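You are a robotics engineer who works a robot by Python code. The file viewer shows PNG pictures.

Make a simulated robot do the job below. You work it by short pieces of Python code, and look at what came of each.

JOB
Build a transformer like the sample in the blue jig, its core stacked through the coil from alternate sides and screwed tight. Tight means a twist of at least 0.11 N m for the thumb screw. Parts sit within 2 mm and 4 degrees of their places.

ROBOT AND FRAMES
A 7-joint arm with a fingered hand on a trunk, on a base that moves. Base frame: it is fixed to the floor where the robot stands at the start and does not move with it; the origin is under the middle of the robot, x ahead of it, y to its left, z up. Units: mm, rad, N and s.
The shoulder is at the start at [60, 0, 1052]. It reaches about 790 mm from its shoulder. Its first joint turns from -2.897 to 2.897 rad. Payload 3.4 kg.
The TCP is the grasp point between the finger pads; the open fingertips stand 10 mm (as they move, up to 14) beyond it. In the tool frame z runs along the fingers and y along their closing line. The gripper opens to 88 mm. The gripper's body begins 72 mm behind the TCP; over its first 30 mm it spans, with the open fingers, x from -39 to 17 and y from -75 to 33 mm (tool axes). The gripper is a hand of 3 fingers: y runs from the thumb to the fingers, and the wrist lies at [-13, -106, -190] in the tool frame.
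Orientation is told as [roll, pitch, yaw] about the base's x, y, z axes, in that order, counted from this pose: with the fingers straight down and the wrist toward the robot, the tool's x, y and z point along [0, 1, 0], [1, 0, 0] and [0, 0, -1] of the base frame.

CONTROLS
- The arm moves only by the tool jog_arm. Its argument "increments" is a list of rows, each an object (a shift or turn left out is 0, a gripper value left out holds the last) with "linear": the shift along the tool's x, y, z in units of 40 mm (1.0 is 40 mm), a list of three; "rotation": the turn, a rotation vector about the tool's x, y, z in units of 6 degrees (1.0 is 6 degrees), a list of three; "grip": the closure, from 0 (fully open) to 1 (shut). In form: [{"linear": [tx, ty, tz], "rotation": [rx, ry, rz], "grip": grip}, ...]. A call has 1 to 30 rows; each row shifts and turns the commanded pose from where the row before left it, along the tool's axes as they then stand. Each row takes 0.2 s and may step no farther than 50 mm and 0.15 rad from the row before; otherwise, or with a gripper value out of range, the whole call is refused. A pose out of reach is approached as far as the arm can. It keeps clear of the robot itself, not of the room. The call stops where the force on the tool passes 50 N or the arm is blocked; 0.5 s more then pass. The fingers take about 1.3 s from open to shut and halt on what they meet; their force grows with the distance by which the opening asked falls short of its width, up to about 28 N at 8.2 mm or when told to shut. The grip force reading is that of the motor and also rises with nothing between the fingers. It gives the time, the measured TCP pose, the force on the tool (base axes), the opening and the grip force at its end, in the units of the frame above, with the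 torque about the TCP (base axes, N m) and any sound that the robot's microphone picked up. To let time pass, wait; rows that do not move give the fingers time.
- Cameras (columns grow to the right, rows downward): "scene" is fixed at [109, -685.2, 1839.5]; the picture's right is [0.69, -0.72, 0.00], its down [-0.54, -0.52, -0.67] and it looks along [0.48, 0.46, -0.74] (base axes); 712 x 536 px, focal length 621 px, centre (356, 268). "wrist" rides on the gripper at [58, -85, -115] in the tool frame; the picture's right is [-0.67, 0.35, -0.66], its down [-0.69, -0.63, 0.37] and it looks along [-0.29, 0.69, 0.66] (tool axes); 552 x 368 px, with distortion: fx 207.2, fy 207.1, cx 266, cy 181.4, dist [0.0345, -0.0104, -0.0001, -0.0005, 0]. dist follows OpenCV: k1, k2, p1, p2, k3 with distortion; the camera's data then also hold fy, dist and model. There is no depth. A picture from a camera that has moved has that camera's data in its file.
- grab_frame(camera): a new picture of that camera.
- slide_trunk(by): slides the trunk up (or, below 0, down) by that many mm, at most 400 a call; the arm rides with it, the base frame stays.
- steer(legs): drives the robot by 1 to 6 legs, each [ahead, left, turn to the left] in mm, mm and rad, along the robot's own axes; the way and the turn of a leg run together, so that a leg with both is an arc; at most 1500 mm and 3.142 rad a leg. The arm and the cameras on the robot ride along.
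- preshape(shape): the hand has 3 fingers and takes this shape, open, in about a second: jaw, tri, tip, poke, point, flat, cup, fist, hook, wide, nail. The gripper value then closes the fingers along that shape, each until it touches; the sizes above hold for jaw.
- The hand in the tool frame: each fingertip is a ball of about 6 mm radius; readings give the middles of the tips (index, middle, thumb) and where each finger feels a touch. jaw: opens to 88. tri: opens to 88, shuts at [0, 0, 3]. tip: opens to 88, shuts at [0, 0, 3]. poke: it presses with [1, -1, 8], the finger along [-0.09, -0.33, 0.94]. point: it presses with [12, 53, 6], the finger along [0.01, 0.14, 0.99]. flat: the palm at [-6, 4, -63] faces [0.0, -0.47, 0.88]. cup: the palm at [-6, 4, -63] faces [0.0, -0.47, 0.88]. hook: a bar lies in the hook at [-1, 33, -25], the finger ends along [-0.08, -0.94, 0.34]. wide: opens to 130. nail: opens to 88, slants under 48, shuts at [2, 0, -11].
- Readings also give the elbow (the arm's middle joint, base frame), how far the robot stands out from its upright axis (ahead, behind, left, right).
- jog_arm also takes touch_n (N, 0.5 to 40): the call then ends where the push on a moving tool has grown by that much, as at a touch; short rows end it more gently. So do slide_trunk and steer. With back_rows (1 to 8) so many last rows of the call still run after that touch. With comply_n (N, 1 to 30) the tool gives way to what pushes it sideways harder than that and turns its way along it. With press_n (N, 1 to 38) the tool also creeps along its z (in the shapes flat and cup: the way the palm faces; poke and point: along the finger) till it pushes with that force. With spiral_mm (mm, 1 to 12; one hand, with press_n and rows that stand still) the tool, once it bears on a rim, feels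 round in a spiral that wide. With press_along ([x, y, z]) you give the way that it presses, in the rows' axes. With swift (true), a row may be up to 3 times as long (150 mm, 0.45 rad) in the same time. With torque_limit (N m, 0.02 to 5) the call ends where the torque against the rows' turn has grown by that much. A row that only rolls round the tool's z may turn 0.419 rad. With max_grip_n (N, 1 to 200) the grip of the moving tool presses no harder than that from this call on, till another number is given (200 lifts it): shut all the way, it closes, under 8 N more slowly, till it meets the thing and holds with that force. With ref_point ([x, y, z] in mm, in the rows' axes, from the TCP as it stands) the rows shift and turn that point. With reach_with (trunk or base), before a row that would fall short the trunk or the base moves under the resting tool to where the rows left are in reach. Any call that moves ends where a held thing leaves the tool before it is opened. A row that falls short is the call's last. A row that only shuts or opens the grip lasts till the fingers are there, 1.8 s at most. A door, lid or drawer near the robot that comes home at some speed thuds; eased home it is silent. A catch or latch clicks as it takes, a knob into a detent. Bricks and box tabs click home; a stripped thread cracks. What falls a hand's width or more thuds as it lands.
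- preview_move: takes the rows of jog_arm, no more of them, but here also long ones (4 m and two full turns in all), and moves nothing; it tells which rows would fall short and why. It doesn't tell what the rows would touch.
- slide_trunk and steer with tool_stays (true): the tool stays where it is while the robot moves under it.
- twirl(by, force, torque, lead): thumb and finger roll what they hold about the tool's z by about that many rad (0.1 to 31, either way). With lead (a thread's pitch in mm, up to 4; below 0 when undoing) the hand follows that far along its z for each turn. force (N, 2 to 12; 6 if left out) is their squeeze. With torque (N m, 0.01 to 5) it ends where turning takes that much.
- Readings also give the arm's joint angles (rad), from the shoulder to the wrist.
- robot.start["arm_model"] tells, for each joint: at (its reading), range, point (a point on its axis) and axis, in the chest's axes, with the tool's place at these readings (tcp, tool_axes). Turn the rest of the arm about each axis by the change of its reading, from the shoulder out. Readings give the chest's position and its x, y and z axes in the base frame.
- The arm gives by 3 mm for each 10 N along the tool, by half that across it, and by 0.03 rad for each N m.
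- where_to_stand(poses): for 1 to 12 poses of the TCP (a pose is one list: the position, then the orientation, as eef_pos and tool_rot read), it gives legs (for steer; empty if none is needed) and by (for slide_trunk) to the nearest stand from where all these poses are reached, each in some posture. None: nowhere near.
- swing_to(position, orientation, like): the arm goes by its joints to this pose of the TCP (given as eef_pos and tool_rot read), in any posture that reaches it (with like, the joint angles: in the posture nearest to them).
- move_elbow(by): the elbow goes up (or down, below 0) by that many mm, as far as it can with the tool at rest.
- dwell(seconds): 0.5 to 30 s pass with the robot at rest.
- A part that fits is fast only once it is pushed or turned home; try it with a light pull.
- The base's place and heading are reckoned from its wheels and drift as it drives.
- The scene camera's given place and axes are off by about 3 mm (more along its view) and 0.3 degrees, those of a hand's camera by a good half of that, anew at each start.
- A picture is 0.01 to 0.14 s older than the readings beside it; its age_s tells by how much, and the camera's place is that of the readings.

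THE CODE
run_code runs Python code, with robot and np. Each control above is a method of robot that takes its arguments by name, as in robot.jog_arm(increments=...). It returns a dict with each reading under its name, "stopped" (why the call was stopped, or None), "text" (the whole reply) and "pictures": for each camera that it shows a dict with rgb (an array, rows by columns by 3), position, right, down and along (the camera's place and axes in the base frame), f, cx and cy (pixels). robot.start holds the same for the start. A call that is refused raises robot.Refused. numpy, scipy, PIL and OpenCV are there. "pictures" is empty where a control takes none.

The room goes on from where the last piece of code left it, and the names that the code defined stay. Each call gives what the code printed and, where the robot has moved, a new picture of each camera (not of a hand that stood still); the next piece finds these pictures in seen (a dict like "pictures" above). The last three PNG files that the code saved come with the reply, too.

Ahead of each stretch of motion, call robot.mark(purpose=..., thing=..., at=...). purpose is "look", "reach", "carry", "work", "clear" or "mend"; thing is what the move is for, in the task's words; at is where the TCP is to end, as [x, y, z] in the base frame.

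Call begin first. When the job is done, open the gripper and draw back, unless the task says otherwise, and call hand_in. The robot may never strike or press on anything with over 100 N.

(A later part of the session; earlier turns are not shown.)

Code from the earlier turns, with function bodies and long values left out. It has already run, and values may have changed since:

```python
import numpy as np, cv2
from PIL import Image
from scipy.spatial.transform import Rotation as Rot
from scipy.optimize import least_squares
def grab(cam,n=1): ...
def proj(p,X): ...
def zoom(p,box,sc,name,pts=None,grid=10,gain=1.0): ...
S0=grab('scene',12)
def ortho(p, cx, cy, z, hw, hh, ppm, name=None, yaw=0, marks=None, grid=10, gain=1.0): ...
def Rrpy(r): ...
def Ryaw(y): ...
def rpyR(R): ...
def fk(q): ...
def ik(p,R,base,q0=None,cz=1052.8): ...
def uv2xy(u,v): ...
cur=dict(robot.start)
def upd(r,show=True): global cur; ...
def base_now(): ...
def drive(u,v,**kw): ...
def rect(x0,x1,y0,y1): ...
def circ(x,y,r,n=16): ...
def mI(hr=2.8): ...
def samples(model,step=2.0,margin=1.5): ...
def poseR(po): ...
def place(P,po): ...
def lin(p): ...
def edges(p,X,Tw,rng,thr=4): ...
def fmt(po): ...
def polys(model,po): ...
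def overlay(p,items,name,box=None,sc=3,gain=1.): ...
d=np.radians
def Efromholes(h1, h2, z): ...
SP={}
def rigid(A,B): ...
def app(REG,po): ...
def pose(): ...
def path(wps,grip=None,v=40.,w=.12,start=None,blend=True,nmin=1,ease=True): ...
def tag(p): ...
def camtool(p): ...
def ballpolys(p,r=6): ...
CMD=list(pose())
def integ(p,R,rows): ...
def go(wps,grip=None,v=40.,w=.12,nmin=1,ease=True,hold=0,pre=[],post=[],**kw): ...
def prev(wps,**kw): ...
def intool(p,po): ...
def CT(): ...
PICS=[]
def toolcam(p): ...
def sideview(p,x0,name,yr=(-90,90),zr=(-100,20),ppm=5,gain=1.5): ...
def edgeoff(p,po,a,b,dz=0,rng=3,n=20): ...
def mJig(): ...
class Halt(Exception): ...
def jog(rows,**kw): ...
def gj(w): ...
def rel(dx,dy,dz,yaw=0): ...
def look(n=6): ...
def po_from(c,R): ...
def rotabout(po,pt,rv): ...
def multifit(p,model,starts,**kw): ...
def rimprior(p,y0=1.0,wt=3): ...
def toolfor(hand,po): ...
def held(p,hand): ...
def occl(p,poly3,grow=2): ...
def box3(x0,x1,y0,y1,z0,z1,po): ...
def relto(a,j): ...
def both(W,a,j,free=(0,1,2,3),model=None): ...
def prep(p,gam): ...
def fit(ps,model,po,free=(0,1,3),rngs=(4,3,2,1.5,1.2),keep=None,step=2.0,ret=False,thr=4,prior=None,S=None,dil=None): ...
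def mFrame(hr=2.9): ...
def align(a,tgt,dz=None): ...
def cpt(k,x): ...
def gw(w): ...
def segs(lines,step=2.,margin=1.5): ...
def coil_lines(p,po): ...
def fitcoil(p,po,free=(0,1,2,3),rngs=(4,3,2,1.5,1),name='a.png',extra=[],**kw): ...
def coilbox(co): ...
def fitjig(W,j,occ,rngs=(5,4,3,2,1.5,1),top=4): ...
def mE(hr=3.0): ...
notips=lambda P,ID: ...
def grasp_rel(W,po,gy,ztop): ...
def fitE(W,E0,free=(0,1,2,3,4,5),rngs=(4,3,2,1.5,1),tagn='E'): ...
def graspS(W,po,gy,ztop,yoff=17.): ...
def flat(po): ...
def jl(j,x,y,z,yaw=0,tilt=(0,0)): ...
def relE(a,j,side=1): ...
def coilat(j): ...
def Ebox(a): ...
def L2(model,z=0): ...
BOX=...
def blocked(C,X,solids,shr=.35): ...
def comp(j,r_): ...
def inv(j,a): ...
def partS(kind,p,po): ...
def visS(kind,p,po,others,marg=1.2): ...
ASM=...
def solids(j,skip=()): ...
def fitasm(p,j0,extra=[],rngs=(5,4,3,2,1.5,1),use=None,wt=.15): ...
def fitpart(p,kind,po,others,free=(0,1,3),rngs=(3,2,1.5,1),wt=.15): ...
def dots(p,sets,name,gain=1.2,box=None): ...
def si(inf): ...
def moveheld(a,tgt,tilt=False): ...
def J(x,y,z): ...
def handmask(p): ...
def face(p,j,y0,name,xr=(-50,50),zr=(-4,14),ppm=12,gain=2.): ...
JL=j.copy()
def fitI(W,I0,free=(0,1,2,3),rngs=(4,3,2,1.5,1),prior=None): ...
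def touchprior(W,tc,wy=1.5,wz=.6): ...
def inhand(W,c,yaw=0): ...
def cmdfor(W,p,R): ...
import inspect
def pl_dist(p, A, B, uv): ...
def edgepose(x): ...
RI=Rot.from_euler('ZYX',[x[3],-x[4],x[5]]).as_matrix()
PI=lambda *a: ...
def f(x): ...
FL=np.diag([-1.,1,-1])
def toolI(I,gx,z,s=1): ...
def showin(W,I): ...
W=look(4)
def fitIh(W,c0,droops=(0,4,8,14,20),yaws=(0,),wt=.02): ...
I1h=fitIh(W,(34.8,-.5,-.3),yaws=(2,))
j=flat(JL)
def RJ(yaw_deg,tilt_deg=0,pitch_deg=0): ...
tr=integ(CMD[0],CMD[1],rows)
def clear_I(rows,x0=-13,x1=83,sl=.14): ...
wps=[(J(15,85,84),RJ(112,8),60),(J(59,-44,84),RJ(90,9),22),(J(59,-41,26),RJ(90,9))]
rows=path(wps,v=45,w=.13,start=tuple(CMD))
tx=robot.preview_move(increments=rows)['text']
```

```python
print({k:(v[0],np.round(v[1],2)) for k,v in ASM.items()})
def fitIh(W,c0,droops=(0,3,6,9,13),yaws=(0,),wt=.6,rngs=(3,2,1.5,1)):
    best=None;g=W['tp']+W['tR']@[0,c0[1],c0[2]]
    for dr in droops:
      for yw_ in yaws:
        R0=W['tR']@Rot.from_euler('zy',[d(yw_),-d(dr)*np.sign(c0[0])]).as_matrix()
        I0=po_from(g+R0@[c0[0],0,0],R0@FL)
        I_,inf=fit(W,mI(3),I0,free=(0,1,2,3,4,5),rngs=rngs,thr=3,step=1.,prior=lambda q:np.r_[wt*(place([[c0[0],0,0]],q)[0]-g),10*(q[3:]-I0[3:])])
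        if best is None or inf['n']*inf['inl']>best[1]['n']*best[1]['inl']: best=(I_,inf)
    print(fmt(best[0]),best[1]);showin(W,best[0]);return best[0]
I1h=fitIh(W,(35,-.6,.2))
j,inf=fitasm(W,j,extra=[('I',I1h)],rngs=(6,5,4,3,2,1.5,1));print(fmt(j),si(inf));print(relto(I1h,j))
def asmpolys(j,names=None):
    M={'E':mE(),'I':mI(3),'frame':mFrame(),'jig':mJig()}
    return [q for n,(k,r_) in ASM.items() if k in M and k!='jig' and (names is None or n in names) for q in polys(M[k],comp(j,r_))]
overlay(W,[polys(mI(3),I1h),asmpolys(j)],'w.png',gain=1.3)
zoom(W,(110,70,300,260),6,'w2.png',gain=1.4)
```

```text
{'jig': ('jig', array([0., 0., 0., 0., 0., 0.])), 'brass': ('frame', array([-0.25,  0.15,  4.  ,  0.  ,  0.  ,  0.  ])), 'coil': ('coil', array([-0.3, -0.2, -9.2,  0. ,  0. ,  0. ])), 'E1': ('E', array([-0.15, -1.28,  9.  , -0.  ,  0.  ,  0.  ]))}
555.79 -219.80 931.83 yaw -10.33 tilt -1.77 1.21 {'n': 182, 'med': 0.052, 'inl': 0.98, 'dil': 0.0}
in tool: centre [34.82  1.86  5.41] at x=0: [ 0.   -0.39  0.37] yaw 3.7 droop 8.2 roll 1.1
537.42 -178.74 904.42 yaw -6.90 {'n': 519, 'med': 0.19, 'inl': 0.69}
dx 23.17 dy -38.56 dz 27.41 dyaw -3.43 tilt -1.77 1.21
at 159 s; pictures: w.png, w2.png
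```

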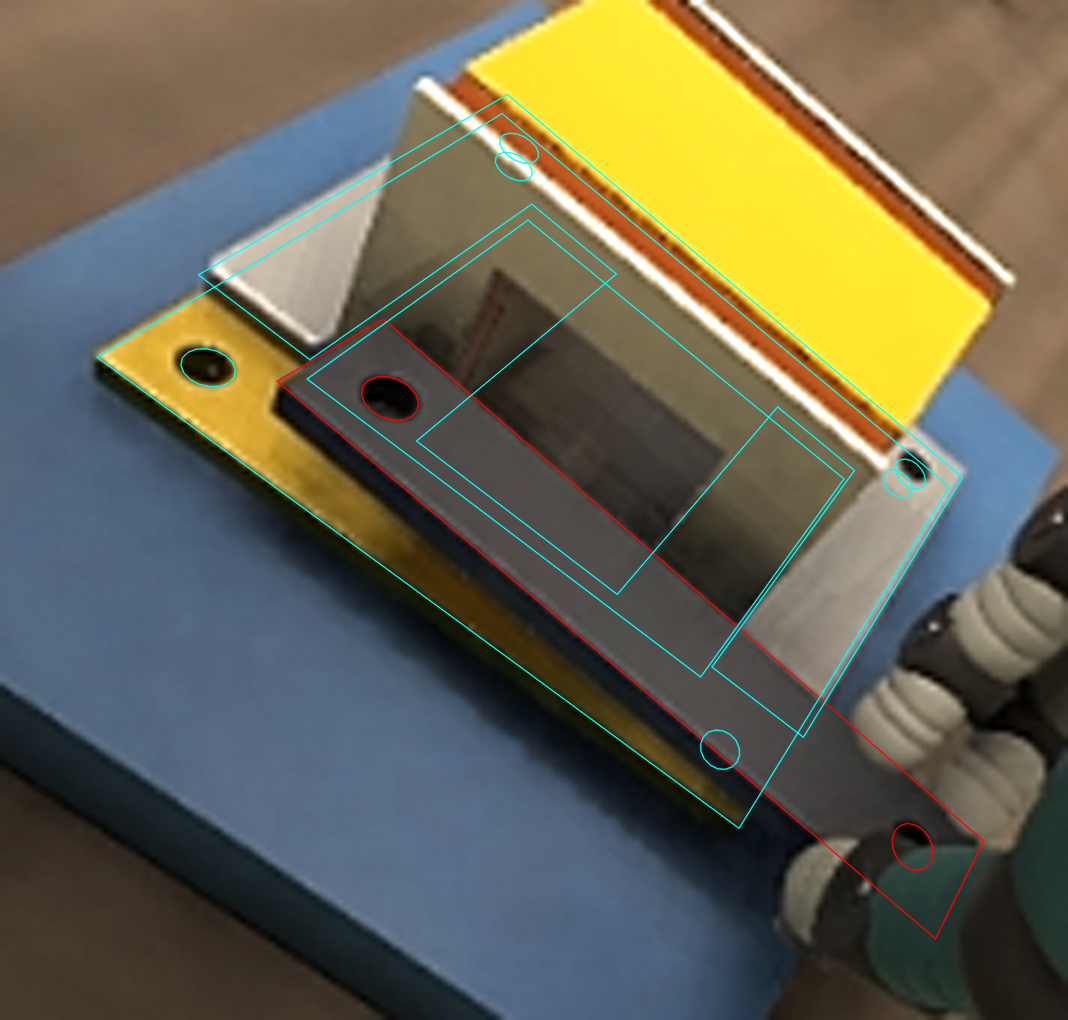

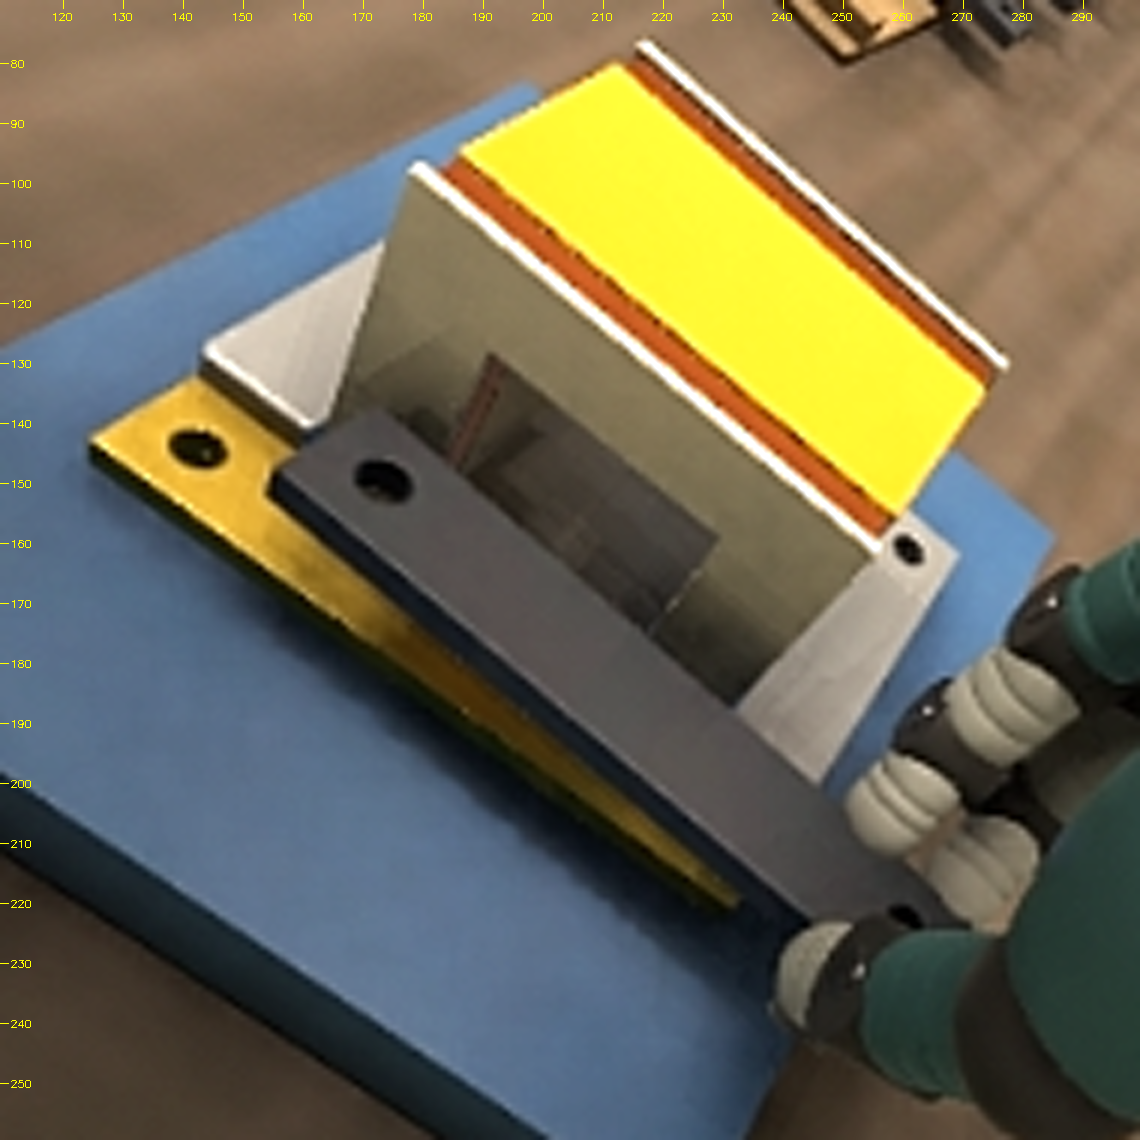

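```python
prep(W,1.)
j,inf=fitasm(W,j,extra=[('I',I1h)],use=('jig','brass'),rngs=(3,2,2,1.5,1,1));print(fmt(j),si(inf))
for n in ['brass','coil','E1']:
    k,r_=ASM[n]
    for fr in[(0,1,3),(0,1,2,3)]:
        q,inf=fitpart(W,k,comp(j,r_),solids(j,(n,))+[('I',I1h)],free=fr,rngs=(4,3,2,1.5,1),wt=.05);print(n,relto(q,j),si(inf))
print([(i,P['tp'].round(0)) for i,P in enumerate(PICS)][-22:])
```

```text
537.37 -178.67 904.29 yaw -6.91 {'n': 236, 'med': 0.089, 'inl': 0.96}
brass dx -0.69 dy 0.32 dz 4.00 dyaw 0.14 tilt 0.00 0.00 {'n': 72, 'med': 0.065, 'inl': 0.97}
brass dx -0.47 dy 0.02 dz 4.51 dyaw 0.14 tilt 0.00 0.00 {'n': 72, 'med': 0.059, 'inl': 0.97}
coil dx -0.89 dy 1.78 dz -9.20 dyaw -0.08 tilt 0.00 0.00 {'n': 208, 'med': 0.133, 'inl': 0.82}
coil dx -0.30 dy 0.41 dz -8.25 dyaw 0.05 tilt 0.00 0.00 {'n': 210, 'med': 0.093, 'inl': 0.83}
E1 dx -0.62 dy 1.72 dz 9.00 dyaw -1.09 tilt 0.00 0.00 {'n': 73, 'med': 0.145, 'inl': 0.81}
E1 dx -0.36 dy -0.36 dz 10.25 dyaw -0.16 tilt 0.00 0.00 {'n': 74, 'med': 0.061, 'inl': 0.97}
[(36, array([ 755., -455.,  908.])), (37, array([ 563., -113.,  922.])), (38, array([ 557., -145.,  921.])), (39, array([ 557., -145.,  918.])), (40, array([ 583., -130.,  916.])), (41, array([ 582., -137.,  916.])), (42, array([ 581., -140.,  916.])), (43, array([498.,  42., 917.])), (44, array([499.,  43., 893.])), (45, array([499.,  43., 893.])), (46, array([499.,  43., 902.])), (47, array([499.,  43., 906.])), (48, array([503.,  45., 894.])), (49, array([517.,  45., 930.])), (50, array([517.,  45., 930.])), (51, array([509.,  31., 920.])), (52, array([466.,  37., 905.])), (53, array([452.,  46., 905.])), (54, array([499.,  51., 914.])), (55, array([501.,  51., 903.])), (56, array([501.,  51., 923.])), (57, array([ 591., -226.,  932.]))]
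at 159 s; pictures: none, as the robot has not moved
```

```python
def bundle(views,parts,freep,rngs=(2.5,2,1.5,1,1),wj=.1,wtilt=60.,wp=.03):
    """views: [(pic,jig0,[part names],[extra solids])]; parts: name->(kind,rel); freep: name->indices"""
    Js=[np.array(v[1],float) for v in views];J0=[a.copy() for a in Js];Rl={n:np.array(r_,float) for n,(k,r_) in parts.items()};R0={n:a.copy() for n,a in Rl.items()}
    for rng in rngs:
        obs=[]
        for vi,(p,_,names,extra) in enumerate(views):
            for n in names:
                k=parts[n][0];po=comp(Js[vi],Rl[n]);oth=[(parts[m][0],comp(Js[vi],Rl[m])) for m in names if m!=n]+extra
                P,T_,ID=visS(k,p,po,oth)
                if len(P)<3: continue
                e,nn,ok,w=edges(p,place(P,po),T_@poseR(po).T,rng,4)
                if ok.sum(): obs.append((vi,n,P[ok],e[ok],nn[ok]))
        fs=max(.2,.2*rng);keys=[n for n in freep]
        def un(x):
            js=[x[6*i:6*i+6] for i in range(len(views))];o=6*len(views);rl={n:a.copy() for n,a in Rl.items()}
            for n in keys: m=list(freep[n]);rl[n][m]=x[o:o+len(m)];o+=len(m)
            return js,rl
        def raw(x):
            js,rl=un(x);return [((proj(views[vi][0],place(place(P,rl[n]),js[vi]))-e)*nn).sum(1) for vi,n,P,e,nn in obs]
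        def f(x):
            js,rl=un(x);r_=np.concatenate(raw(x));r_=np.sign(r_)*fs*np.sqrt(np.log1p((r_/fs)**2))
            return np.r_[r_,np.concatenate([np.r_[wj*(a[:3]-b[:3]),wj*100*(a[3]-b[3]),wtilt*a[4:]] for a,b in zip(js,J0)]),np.concatenate([wp*(rl[n]-R0[n])*[1,1,1,60,60,60] for n in keys]+[[]])]
        x0=np.concatenate(Js+[Rl[n][list(freep[n])] for n in keys]);sc=np.concatenate([[1,1,1,.02,.02,.02]]*len(views)+[np.array([1,1,1,.02,.02,.02])[list(freep[n])] for n in keys])
        x=least_squares(f,x0,x_scale=sc).x;Js,Rl=un(x);Js=[a.copy() for a in Js]
    st={(vi,n):(len(r_),round(float(np.median(abs(r_))),2)) for (vi,n,*_),r_ in zip(obs,raw(x))}
    return Js,Rl,st
def rfmt(r_): return 'dx %.2f dy %.2f dz %.2f dyaw %.2f'%(*r_[:3],np.degrees((r_[3]+np.pi/2)%np.pi-np.pi/2))
Wa=PICS[42];prep(Wa,1.);ja,inf=fitasm(Wa,flat(JL));print(fmt(ja),si(inf))
parts={n:(k,r_.copy()) for n,(k,r_) in ASM.items()};parts['E1'][1][1:3]=[-.6,9.8];parts['coil'][1][2]=-8.5
names=['jig','brass','coil','E1']
Js,Rl,st=bundle([(Wa,ja,names,[]),(W,j,names,[('I',I1h)])],parts,{n:(0,1,2,3) for n in names[1:]})
for a in Js: print(fmt(a))
for n in Rl: print(n,rfmt(Rl[n]))
print(st)
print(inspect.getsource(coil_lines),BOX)
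```

```text
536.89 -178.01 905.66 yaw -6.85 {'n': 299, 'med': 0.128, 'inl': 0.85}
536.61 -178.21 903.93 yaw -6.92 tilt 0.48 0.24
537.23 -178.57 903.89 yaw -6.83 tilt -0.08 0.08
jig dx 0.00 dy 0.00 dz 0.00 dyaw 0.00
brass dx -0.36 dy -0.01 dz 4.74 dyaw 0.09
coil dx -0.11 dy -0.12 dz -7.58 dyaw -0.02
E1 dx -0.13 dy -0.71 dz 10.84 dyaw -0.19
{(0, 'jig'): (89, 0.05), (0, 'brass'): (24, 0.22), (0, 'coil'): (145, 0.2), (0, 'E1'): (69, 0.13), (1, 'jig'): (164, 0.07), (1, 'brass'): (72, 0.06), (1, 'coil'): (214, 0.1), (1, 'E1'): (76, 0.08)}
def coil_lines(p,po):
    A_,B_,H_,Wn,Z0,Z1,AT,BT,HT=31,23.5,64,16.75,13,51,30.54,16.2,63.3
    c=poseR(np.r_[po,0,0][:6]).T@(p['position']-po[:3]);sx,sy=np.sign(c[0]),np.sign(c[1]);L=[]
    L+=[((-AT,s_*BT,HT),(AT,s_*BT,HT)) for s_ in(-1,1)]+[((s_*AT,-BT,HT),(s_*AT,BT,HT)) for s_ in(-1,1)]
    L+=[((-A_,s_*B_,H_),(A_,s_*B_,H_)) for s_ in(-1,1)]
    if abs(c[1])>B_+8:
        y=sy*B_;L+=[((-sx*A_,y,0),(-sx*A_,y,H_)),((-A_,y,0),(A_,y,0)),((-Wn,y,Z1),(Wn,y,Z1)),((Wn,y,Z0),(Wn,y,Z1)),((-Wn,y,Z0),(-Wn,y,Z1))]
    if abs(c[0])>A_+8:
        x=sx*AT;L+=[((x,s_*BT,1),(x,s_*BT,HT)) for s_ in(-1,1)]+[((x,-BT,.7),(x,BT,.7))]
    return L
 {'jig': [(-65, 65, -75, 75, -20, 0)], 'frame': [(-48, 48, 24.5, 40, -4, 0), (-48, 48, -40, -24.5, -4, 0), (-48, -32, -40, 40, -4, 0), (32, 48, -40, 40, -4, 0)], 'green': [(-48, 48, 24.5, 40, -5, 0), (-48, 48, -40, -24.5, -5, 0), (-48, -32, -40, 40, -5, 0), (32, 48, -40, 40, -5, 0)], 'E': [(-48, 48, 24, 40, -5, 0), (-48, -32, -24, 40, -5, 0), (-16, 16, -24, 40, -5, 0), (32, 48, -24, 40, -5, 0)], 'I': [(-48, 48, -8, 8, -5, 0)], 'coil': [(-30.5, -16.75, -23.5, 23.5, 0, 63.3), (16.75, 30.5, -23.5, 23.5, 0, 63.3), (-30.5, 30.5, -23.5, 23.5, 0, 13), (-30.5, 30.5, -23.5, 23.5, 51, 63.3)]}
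at 159 s; pictures: none, as the robot has not moved
```

```python
def line_z(p,po,A,B,z0,rng=2.):
    """height (part-local z) of a straight edge seen under the top edge A-B"""
    t=np.linspace(0,1,40)[:,None];P=np.array(A,float)*(1-t)+np.array(B,float)*t;T_=np.tile((P[-1]-P[0])/np.linalg.norm(P[-1]-P[0]),(40,1));z=z0
    for rg in(rng,1.):
        X=place(np.c_[P[:,:2],np.full(40,z)],po);e,n,ok,w=edges(p,X,T_@poseR(po).T,rg,2)
        du=((proj(p,X+poseR(po)[:,2])-proj(p,X))*n).sum(1);z+=np.median((((e-proj(p,X))*n).sum(1)/du)[ok])
    return round(z,2),int(ok.sum()),round(float(np.median(abs(du))),2)
for g in(1.,.6,2.2):
    prep(W,g)
    a=I1h if (poseR(I1h).T@(W['position']-I1h[:3]))[1]<0 else I1h*1;s_=np.sign((poseR(I1h).T@(W['position']-I1h[:3]))[1])
    print(g,'I top',line_z(W,I1h,(-45,8*s_,0),(10,8*s_,0),0),'bottom',line_z(W,I1h,(-45,8*s_,0),(10,8*s_,0),-5))
    b=comp(Js[1],Rl['brass']);print('  brass top',line_z(W,b,(-46,-40,0),(30,-40,0),0),'bottom',line_z(W,b,(-46,-40,0),(30,-40,0),-4.5))
    e=comp(Js[1],Rl['E1']);print('  E top',line_z(W,e,(-47,-24,0),(-34,-24,0),0),'bottom',line_z(W,e,(-47,-24,0),(-34,-24,0),-5.5))
prep(W,1.)
zoom(W,(115,115,185,175),16,'w.png',gain=2.2,grid=5)
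zoom(PICS[52],(155,200,215,260),16,'w2.png',gain=1.5,grid=5)
zoom(S0 if isinstance(S0,dict) else S0,(355,170,425,245),14,'s.png',grid=5,gain=1.2)
```

```text
1.0 I top (np.float64(0.05), 40, 0.88) bottom (np.float64(-5.16), 40, 0.84)
  brass top (np.float64(0.04), 40, 0.7) bottom (np.float64(-4.43), 39, 0.67)
  E top (np.float64(0.17), 40, 0.79) bottom (np.float64(-4.87), 40, 0.76)
0.6 I top (np.float64(-0.01), 40, 0.88) bottom (np.float64(-5.1), 40, 0.84)
  brass top (np.float64(-0.05), 40, 0.7) bottom (np.float64(-4.41), 38, 0.67)
  E top (np.float64(0.04), 40, 0.79) bottom (np.float64(-4.79), 40, 0.76)
2.2 I top (np.float64(0.14), 40, 0.88) bottom (np.float64(-5.36), 38, 0.83)
  brass top (np.float64(0.2), 40, 0.7) bottom (np.float64(-4.73), 12, 0.67)
  E top (np.float64(0.38), 40, 0.79) bottom (np.float64(-5.1), 40, 0.76)
at 159 s; pictures: w.png, w2.png, s.png
```

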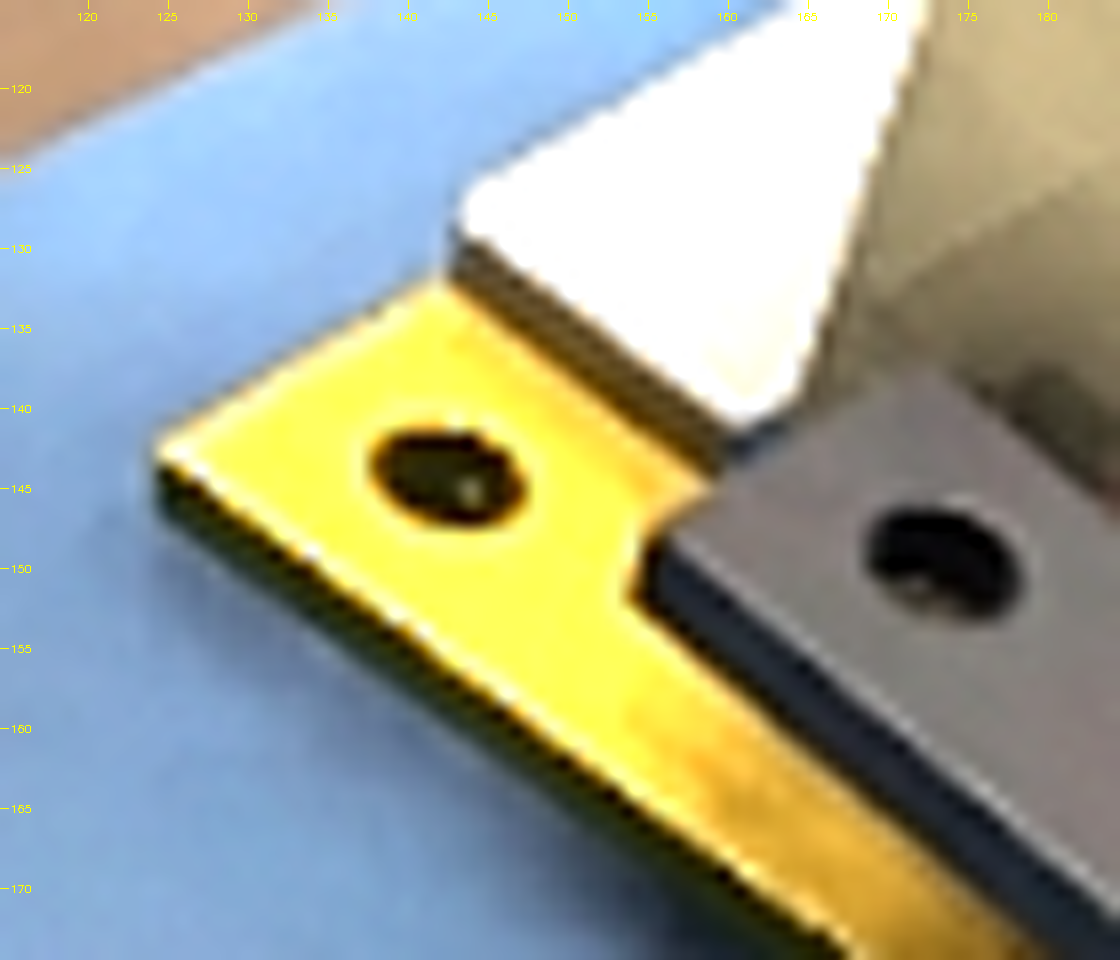

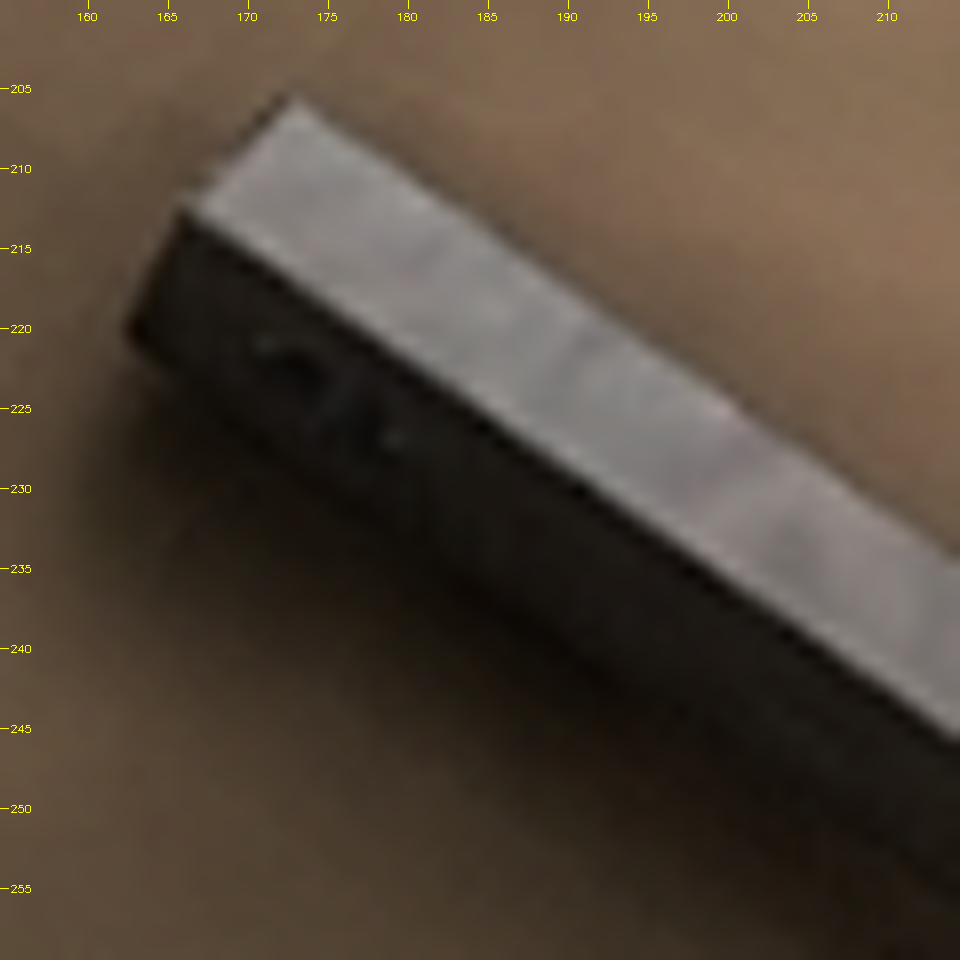

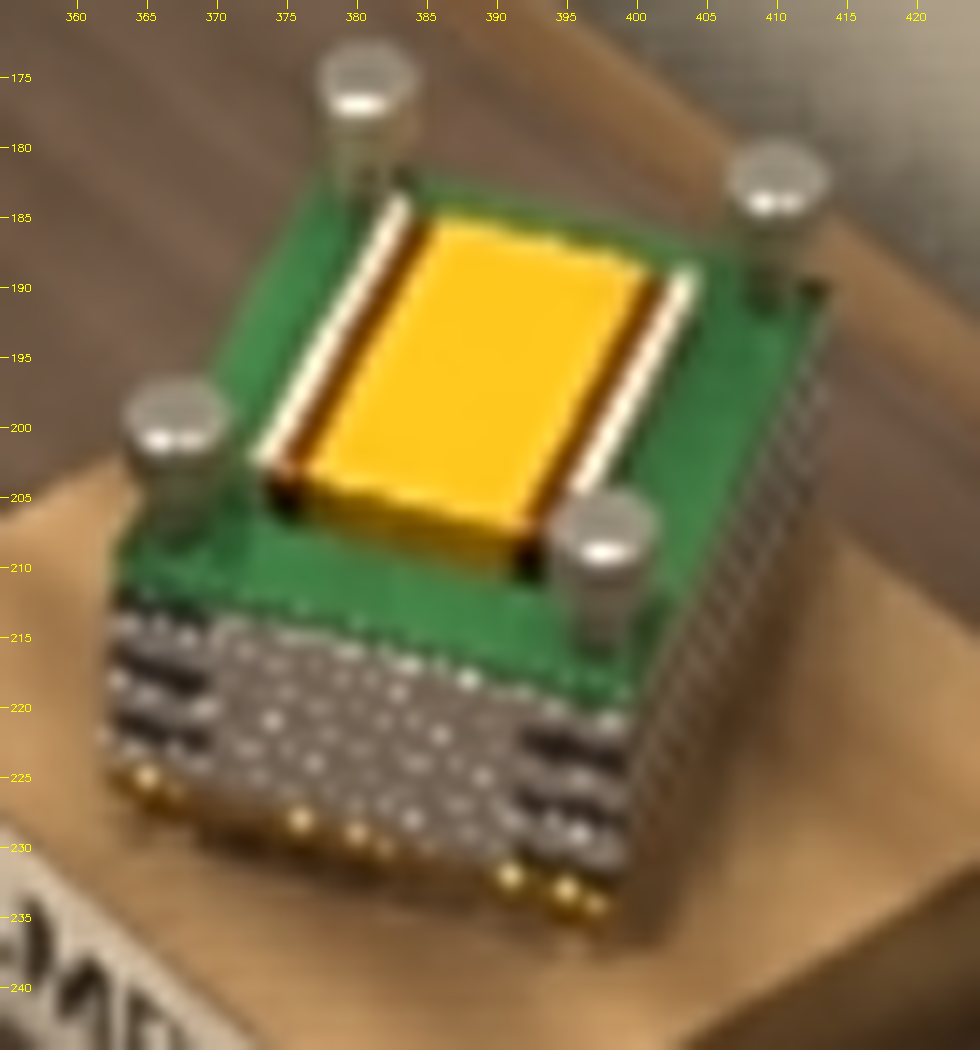

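```python
Sx=grab('scene',24)
print({k:np.round(v,2) for k,v in SP.items()})
# sample: screw head tops
hs=np.array([(380.2,174.8),(409.7,182.1),(366.7,198.5),(397.2,206.6)])
def f(x):
    po=np.r_[x,0,0];return (proj(Sx,place([[40,32],[40,-32],[-40,32],[-40,-32]],po))-hs).ravel()
r=least_squares(f,[840,-50,1010,-.1]);sp=np.r_[r.x,0,0];print(fmt(sp),r.fun.round(2))
# rectified -x face
yy,zz=np.meshgrid(np.arange(50,-50,-.1),np.arange(10,-90,-.1))
uv=proj(Sx,place(np.c_[np.full(yy.size,-48),yy.ravel(),zz.ravel()],sp)).reshape(*yy.shape,2).astype(np.float32)
im=cv2.remap(Sx['rgb'],uv[...,0],uv[...,1],cv2.INTER_CUBIC)
for z in range(0,-90,-10): cv2.putText(im,str(z),(2,int((10-z)*10)+4),0,.45,(255,255,0),1);cv2.line(im,(35,int((10-z)*10)),(60,int((10-z)*10)),(255,255,0),1)
Image.fromarray(im).save('s.png')
import matplotlib;matplotlib.use('Agg');import matplotlib.pyplot as plt
plt.figure(figsize=(10,4));g=im.astype(float).mean(2)
plt.plot(zz[:,0],g[:,130:230].mean(1));plt.plot(zz[:,0],g[:,770:870].mean(1));plt.grid();plt.xticks(range(-90,10,5));plt.savefig('p.png');plt.close()
P=PICS[52];prep(P,1.)
Ie=po_from(PI(0,-8,-2.5),RI@Rot.from_euler('x',np.pi/2).as_matrix())
for w_ in(2.5,3.):
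    q,inf=fit(P,[rect(-48,48,-w_,w_)],Ie,free=(0,1,3),rngs=(4,3,2,1.5,1),thr=3,step=1.,dil='fit');print(w_,fmt(q),inf,np.linalg.norm(np.diff(proj(P,place([[-30,0],[-30,1]],q)),axis=0)))
```

```text
{'jig': array([ 5.3981e+02, -1.7281e+02,  9.0400e+02, -1.2000e-01,  0.0000e+00,
        0.0000e+00]), 'brass': array([ 7.4127e+02, -6.2824e+02,  8.9300e+02,  1.4000e-01,  0.0000e+00,
        0.0000e+00]), 'green': array([ 5.5277e+02, -3.3091e+02,  9.0000e+02,  2.6000e-01,  0.0000e+00,
        0.0000e+00]), 'ER1': array([ 7.0431e+02, -2.5260e+02,  9.0000e+02,  2.1000e-01,  0.0000e+00,
        0.0000e+00]), 'ER2': array([ 7.2699e+02, -3.6026e+02,  9.0000e+02,  2.1000e-01,  0.0000e+00,
        0.0000e+00]), 'ER3': array([ 7.4978e+02, -4.6784e+02,  9.0000e+02,  2.1000e-01,  0.0000e+00,
        0.0000e+00]), 'EL1': array([686.44, 210.52, 900.  ,  -1.69,   0.  ,   0.  ]), 'EL2': array([795.6 , 198.18, 900.  ,  -1.69,   0.  ,   0.  ]), 'EL3': array([905.28, 185.74, 900.  ,  -1.68,   0.  ,   0.  ]), 'I1': array([ 4.9994e+02,  4.6280e+01,  9.0000e+02, -2.3000e-01,  0.0000e+00,
        0.0000e+00]), 'I2': array([ 5.109e+02,  9.519e+01,  9.000e+02, -2.300e-01,  0.000e+00,
        0.000e+00]), 'I3': array([ 5.2214e+02,  1.4392e+02,  9.0000e+02, -2.2000e-01,  0.0000e+00,
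        0.0000e+00]), 'I4': array([ 5.3333e+02,  1.9263e+02,  9.0000e+02, -2.3000e-01,  0.0000e+00,
        0.0000e+00]), 'I5': array([ 5.4437e+02,  2.4142e+02,  9.0000e+02, -2.2000e-01,  0.0000e+00,
        0.0000e+00]), 'I6': array([ 5.5580e+02,  2.9016e+02,  9.0000e+02, -2.3000e-01,  0.0000e+00,
        0.0000e+00])}
844.92 -68.17 1006.91 yaw 22.59 [ 0.12 -0.11 -0.06 -0.11  0.05  0.21 -0.11  0.01]
Traceback (most recent call last):
  File "code89", line 14, in <module>
    import matplotlib;matplotlib.use('Agg');import matplotlib.pyplot as plt
    ^^^^^^^^^^^^^^^^^
ModuleNotFoundError: No module named 'matplotlib'
at 159 s; pictures: s.png
```

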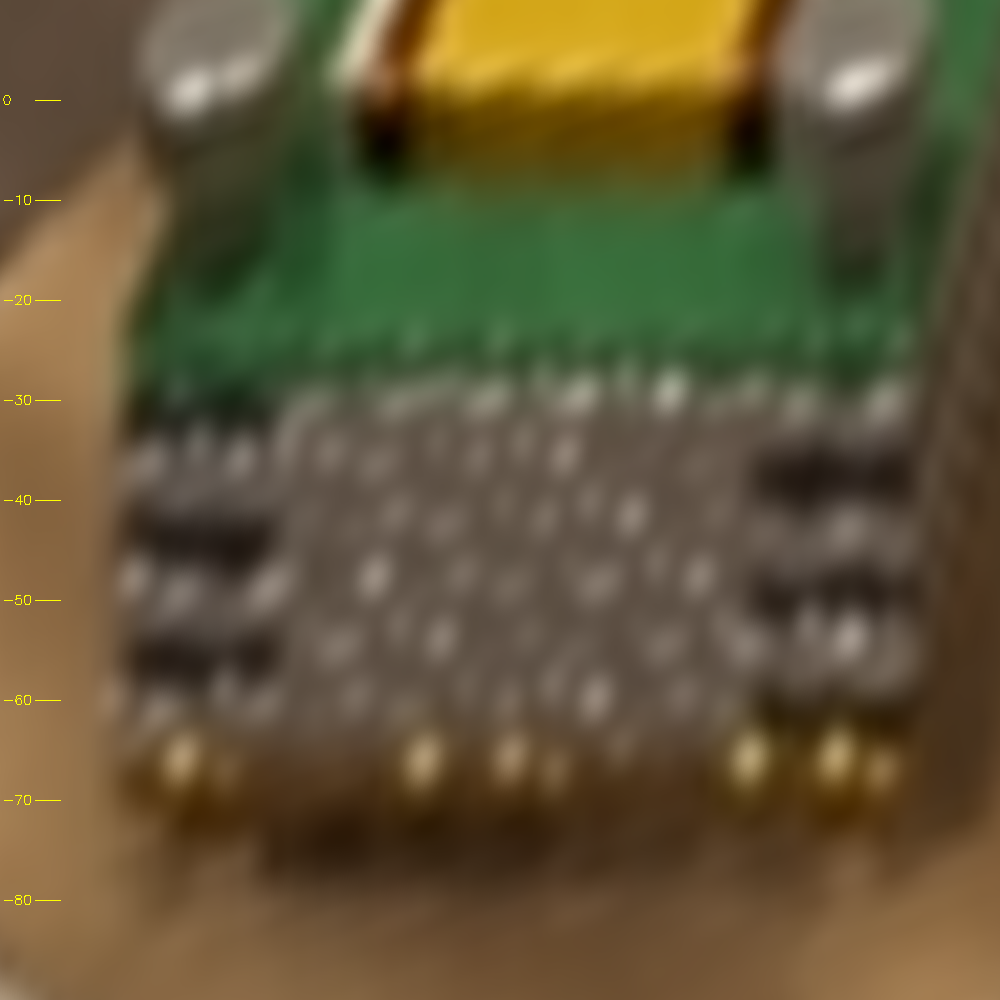

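```python
for k,t in(('E',6),('I',6),('frame',5),('green',5)): BOX[k]=[b[:4]+(-t,0) for b in BOX[k]]
ASM['brass']=('frame',np.array([-.33,0,4.8,d(.08),0,0]));ASM['coil']=('coil',np.array([-.1,-.1,-7.65,0,0,0]));ASM['E1']=('E',np.array([-.13,-.7,10.8,Rl['E1'][3],0,0]))
ZT=lambda k:4.8+6*k
j,inf=fitasm(W,flat(Js[1]),extra=[('I',I1h)],rngs=(2,2,1.5,1.5,1,1));print(fmt(j),si(inf));print(relto(I1h,j))
def near(a,yaw):  # same part yaw, modulo 180 degrees
    return a[3]+(yaw-a[3]+np.pi/2)%np.pi-np.pi/2
def moveI(I,x,y,z,yaw=0.):
    t=jl(j,x,y,z);t[3]=near(I,j[3]+yaw);return moveheld(I,t,tilt=True)
p,R=moveI(I1h,25.5,-35.5,ZT(1)+2.5);print((p-j[:3])@poseR(j),np.degrees(rpyR(R)))
go([(p,R)],v=7,touch_n=4)
W=look(5);prep(W,.8);I1h=fitIh(W,(35,-.4,.4),droops=(7,9),yaws=(1,4));prep(W,1.)
j,inf=fitasm(W,j,extra=[('I',I1h)]);print(fmt(j),si(inf));print(relto(I1h,j),cur['fingertips'])
overlay(W,[polys(mI(3),I1h),asmpolys(j)],'w.png',gain=1.3)
```

```text
537.23 -178.57 903.97 yaw -6.87 {'n': 526, 'med': 0.078, 'inl': 0.9}
dx 23.35 dy -38.72 dz 27.87 dyaw -3.46 tilt -1.77 1.21
[ 60.78553316 -35.11355124  13.67904739] [ 8.01244796 -1.90517356 86.61255134]
t 160.2 stop None p [594.2, -220.4, 917.8] rot [0.136, -0.032, 1.511] F [-0.1, 0.4, -1.0] T [0.01, -0.03, 0.02] w 9.4 ff 14.8
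   meas-cmd [0.82 0.3  0.15] [-0.08 -0.22 -0.05] rows 4 q [2.218, -0.927, 2.033, 1.602, 1.422, 1.628, -2.079]
557.84 -218.53 915.90 yaw -4.93 tilt 0.79 -1.70 {'n': 182, 'med': 0.068, 'inl': 0.88, 'dil': 0.0}
in tool: centre [35.04  0.    6.57] at x=0: [ 0.   -0.91  0.72] yaw 1.5 droop 9.5 roll 0.6
538.64 -177.70 904.61 yaw -6.96 {'n': 476, 'med': 0.103, 'inl': 0.89}
dx 24.00 dy -38.20 dz 11.29 dyaw 2.04 tilt 0.79 -1.70 [[6.2, 9.7, 2.2], [-9.3, 10.0, 2.7], [0.0, -13.2, 1.5]]
at 160 s; pictures: scene, wrist, w.png
```

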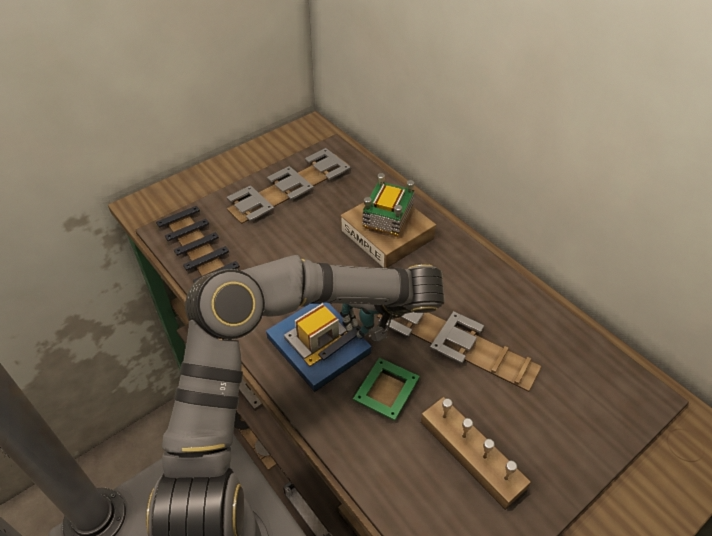

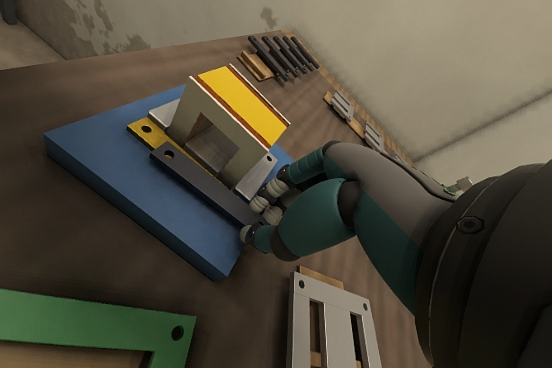

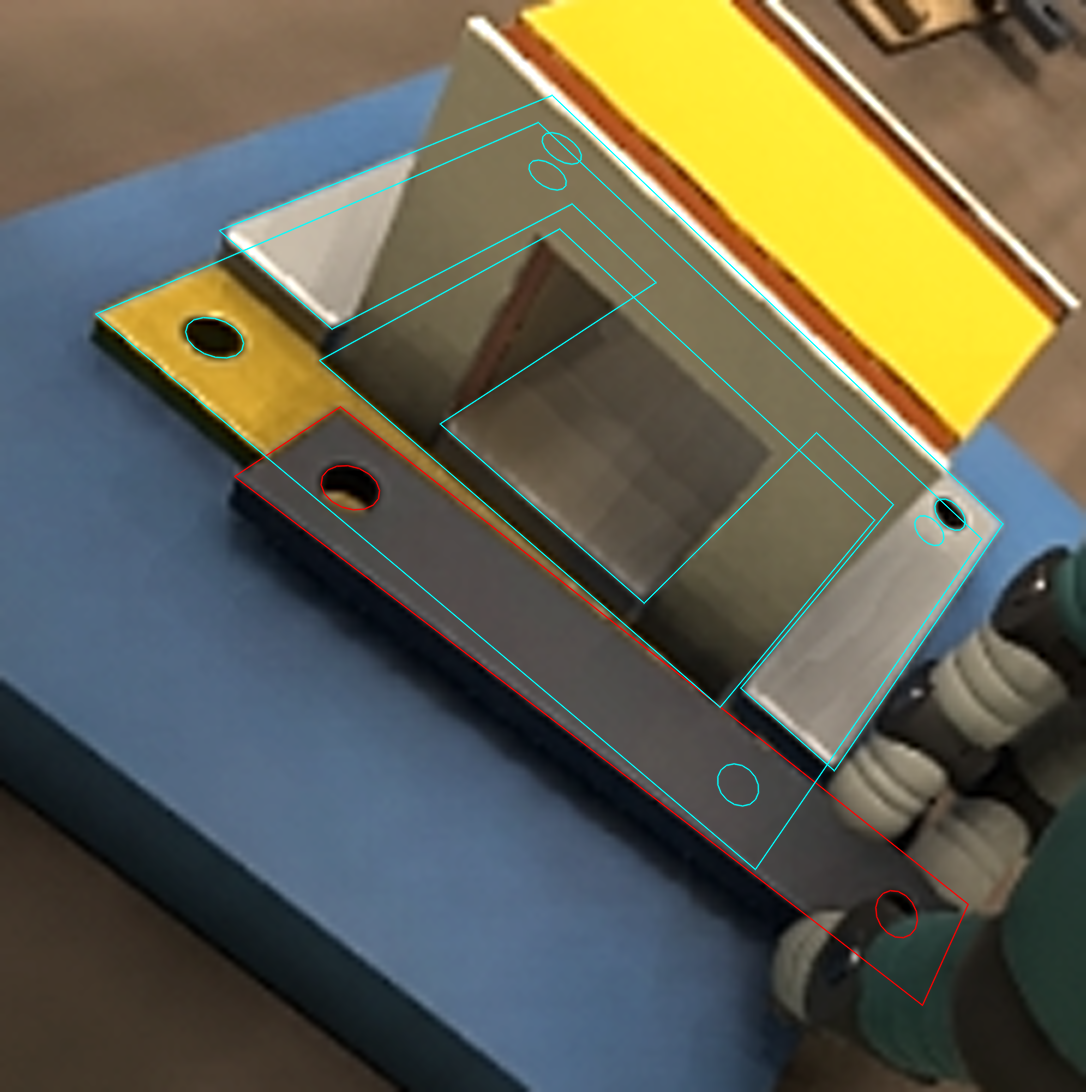

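```python
p,R=moveI(I1h,25.6,-33.3,ZT(1)+.5);print((p-j[:3])@poseR(j),np.degrees(rpyR(R)))
go([(p,R)],v=4,touch_n=4)
W=look(5);prep(W,.8);I1h=fitIh(W,(35,-.6,.6),droops=(8,10),yaws=(1,3));prep(W,1.)
j,inf=fitasm(W,j,extra=[('I',I1h)]);print(fmt(j),si(inf));print(relto(I1h,j),cur['fingertips'])
overlay(W,[polys(mI(3),I1h),asmpolys(j)],'w.png',gain=1.3)
```

```text
[ 61.23461704 -32.39560626  12.02030982] [ 9.66493157 -1.01781983 84.5228136 ]
t 161.7 stop None p [595.0, -215.8, 917.6] rot [0.17, -0.015, 1.475] F [-0.7, -0.6, -0.5] T [0.01, -0.01, 0.02] w 9.6 ff 15.2
   meas-cmd [-0.5   1.48  0.97] [-0.15  0.09 -0.01] rows 3 q [2.217, -0.937, 2.035, 1.581, 1.422, 1.627, -2.014]
560.42 -213.43 915.16 yaw -7.62 tilt -0.36 -0.96 {'n': 183, 'med': 0.077, 'inl': 0.97, 'dil': 0.0}
in tool: centre [34.53  0.45  7.39] at x=0: [ 0.   -0.85  0.86] yaw 2.2 droop 10.7 roll 0.7
539.55 -177.89 903.70 yaw -7.05 {'n': 491, 'med': 0.12, 'inl': 0.84}
dx 25.07 dy -32.71 dz 11.45 dyaw -0.57 tilt -0.36 -0.96 [[5.4, 10.5, 3.1], [-9.3, 10.0, 2.7], [0.0, -13.2, 1.5]]
at 162 s; pictures: scene, wrist, w.png
```

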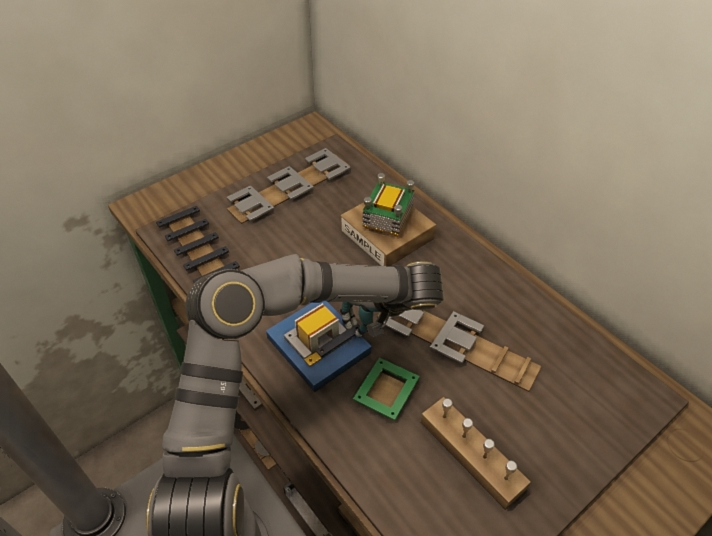

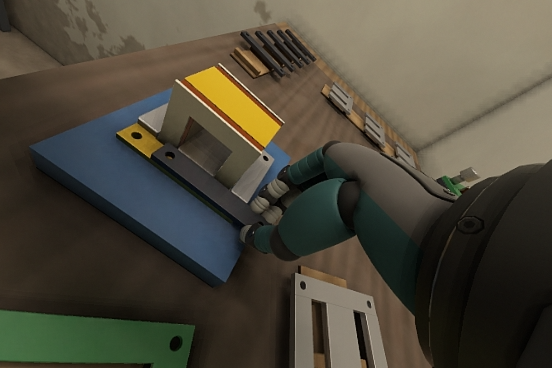

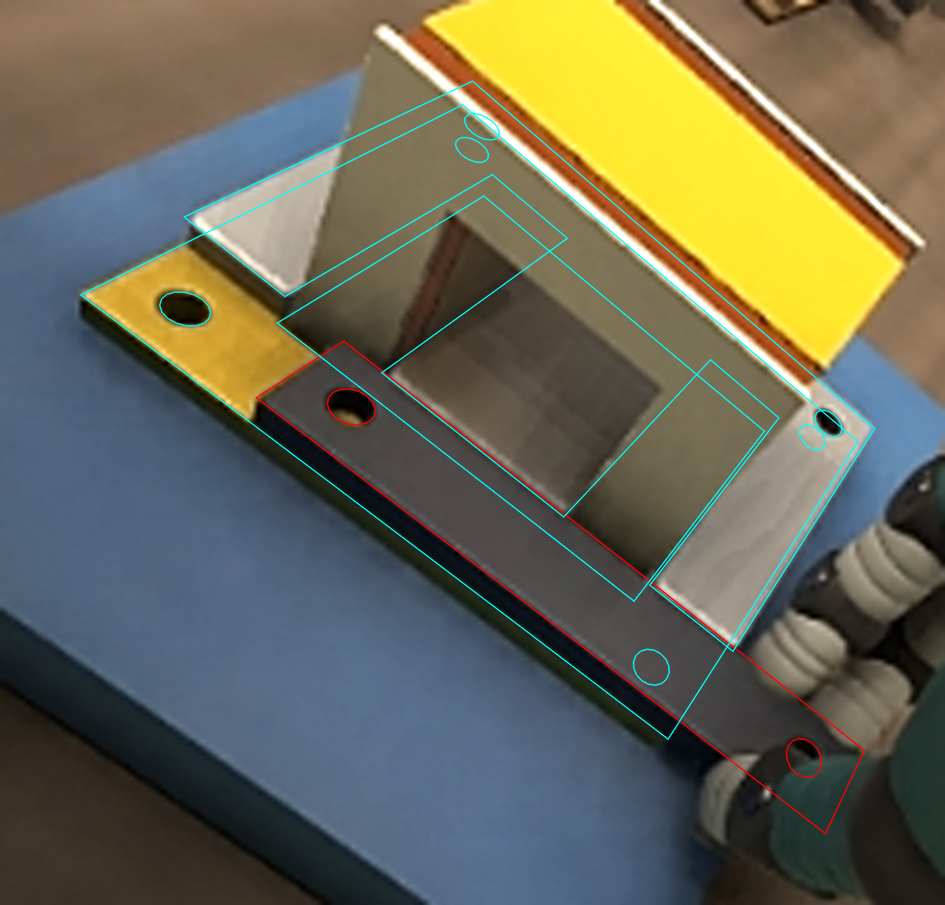

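```python
robot.mark(purpose='clear',thing='I lamination',at=[float(a) for a in CMD[0]])
jog([{'grip':gj(23)}]);print(cur['fingertips'],cur.get('touch'))
W=look(6)
def survey(W,j,names,free=(0,1,3),rngs=(3,2,1.5,1,1),show=True,box=None):
    """jig pose from the fixed parts, and the named parts' places in the jig"""
    prep(W,1.);j,inf=fitasm(W,j,use=[n for n in ASM if n not in names],rngs=(5,4,3,2,1.5,1))
    Js,Rl,st=bundle([(W,j,list(ASM),[])],ASM,{n:free for n in names},rngs=rngs,wtilt=200.)
    j=Js[0];print('jig',fmt(j))
    for n in names: ASM[n]=(ASM[n][0],Rl[n]);print(' ',n,rfmt(Rl[n]),st.get((0,n)))
    if show: overlay(W,[asmpolys(j,names),asmpolys(j,['brass']),ballpolys(W,5.3)],'w.png',gain=1.3,box=box,sc=5)
    return j
ASM['I1']=('I',np.array([25.,-32.7,ZT(1),0,0,0]))
j=survey(W,j,['E1','I1'])
def tipsJ(W): return ((W['tp']+np.array(W['tips'])@W['tR'].T-j[:3])@poseR(j)).round(1)
print(tipsJ(W))
```

```text
t 162.9 stop None p [594.9, -215.8, 917.8] rot [0.17, -0.016, 1.475] F [-0.2, -0.3, -0.2] T [0.02, -0.01, -0.01] w 20.6 ff 0.1
   meas-cmd [-0.6   1.48  1.17] [-0.09  0.08 -0.01] rows 1 q [2.218, -0.937, 2.035, 1.581, 1.422, 1.627, -2.012]
[[4.6, 16.9, 3.1], [-8.9, 16.3, 3.2], [0.1, -18.5, 2.9]] None
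jig 539.57 -177.90 903.46 yaw -7.01 tilt -0.00 0.08
  E1 dx -0.04 dy -0.63 dz 10.80 dyaw 0.30 (84, 0.08)
  I1 dx 24.98 dy -32.43 dz 10.80 dyaw 0.09 (120, 0.09)
[[ 54.8 -15.5  11.2]
 [ 68.1 -15.7   8.9]
 [ 60.2 -50.7  10.1]]
at 163 s; pictures: scene, wrist, w.png
```

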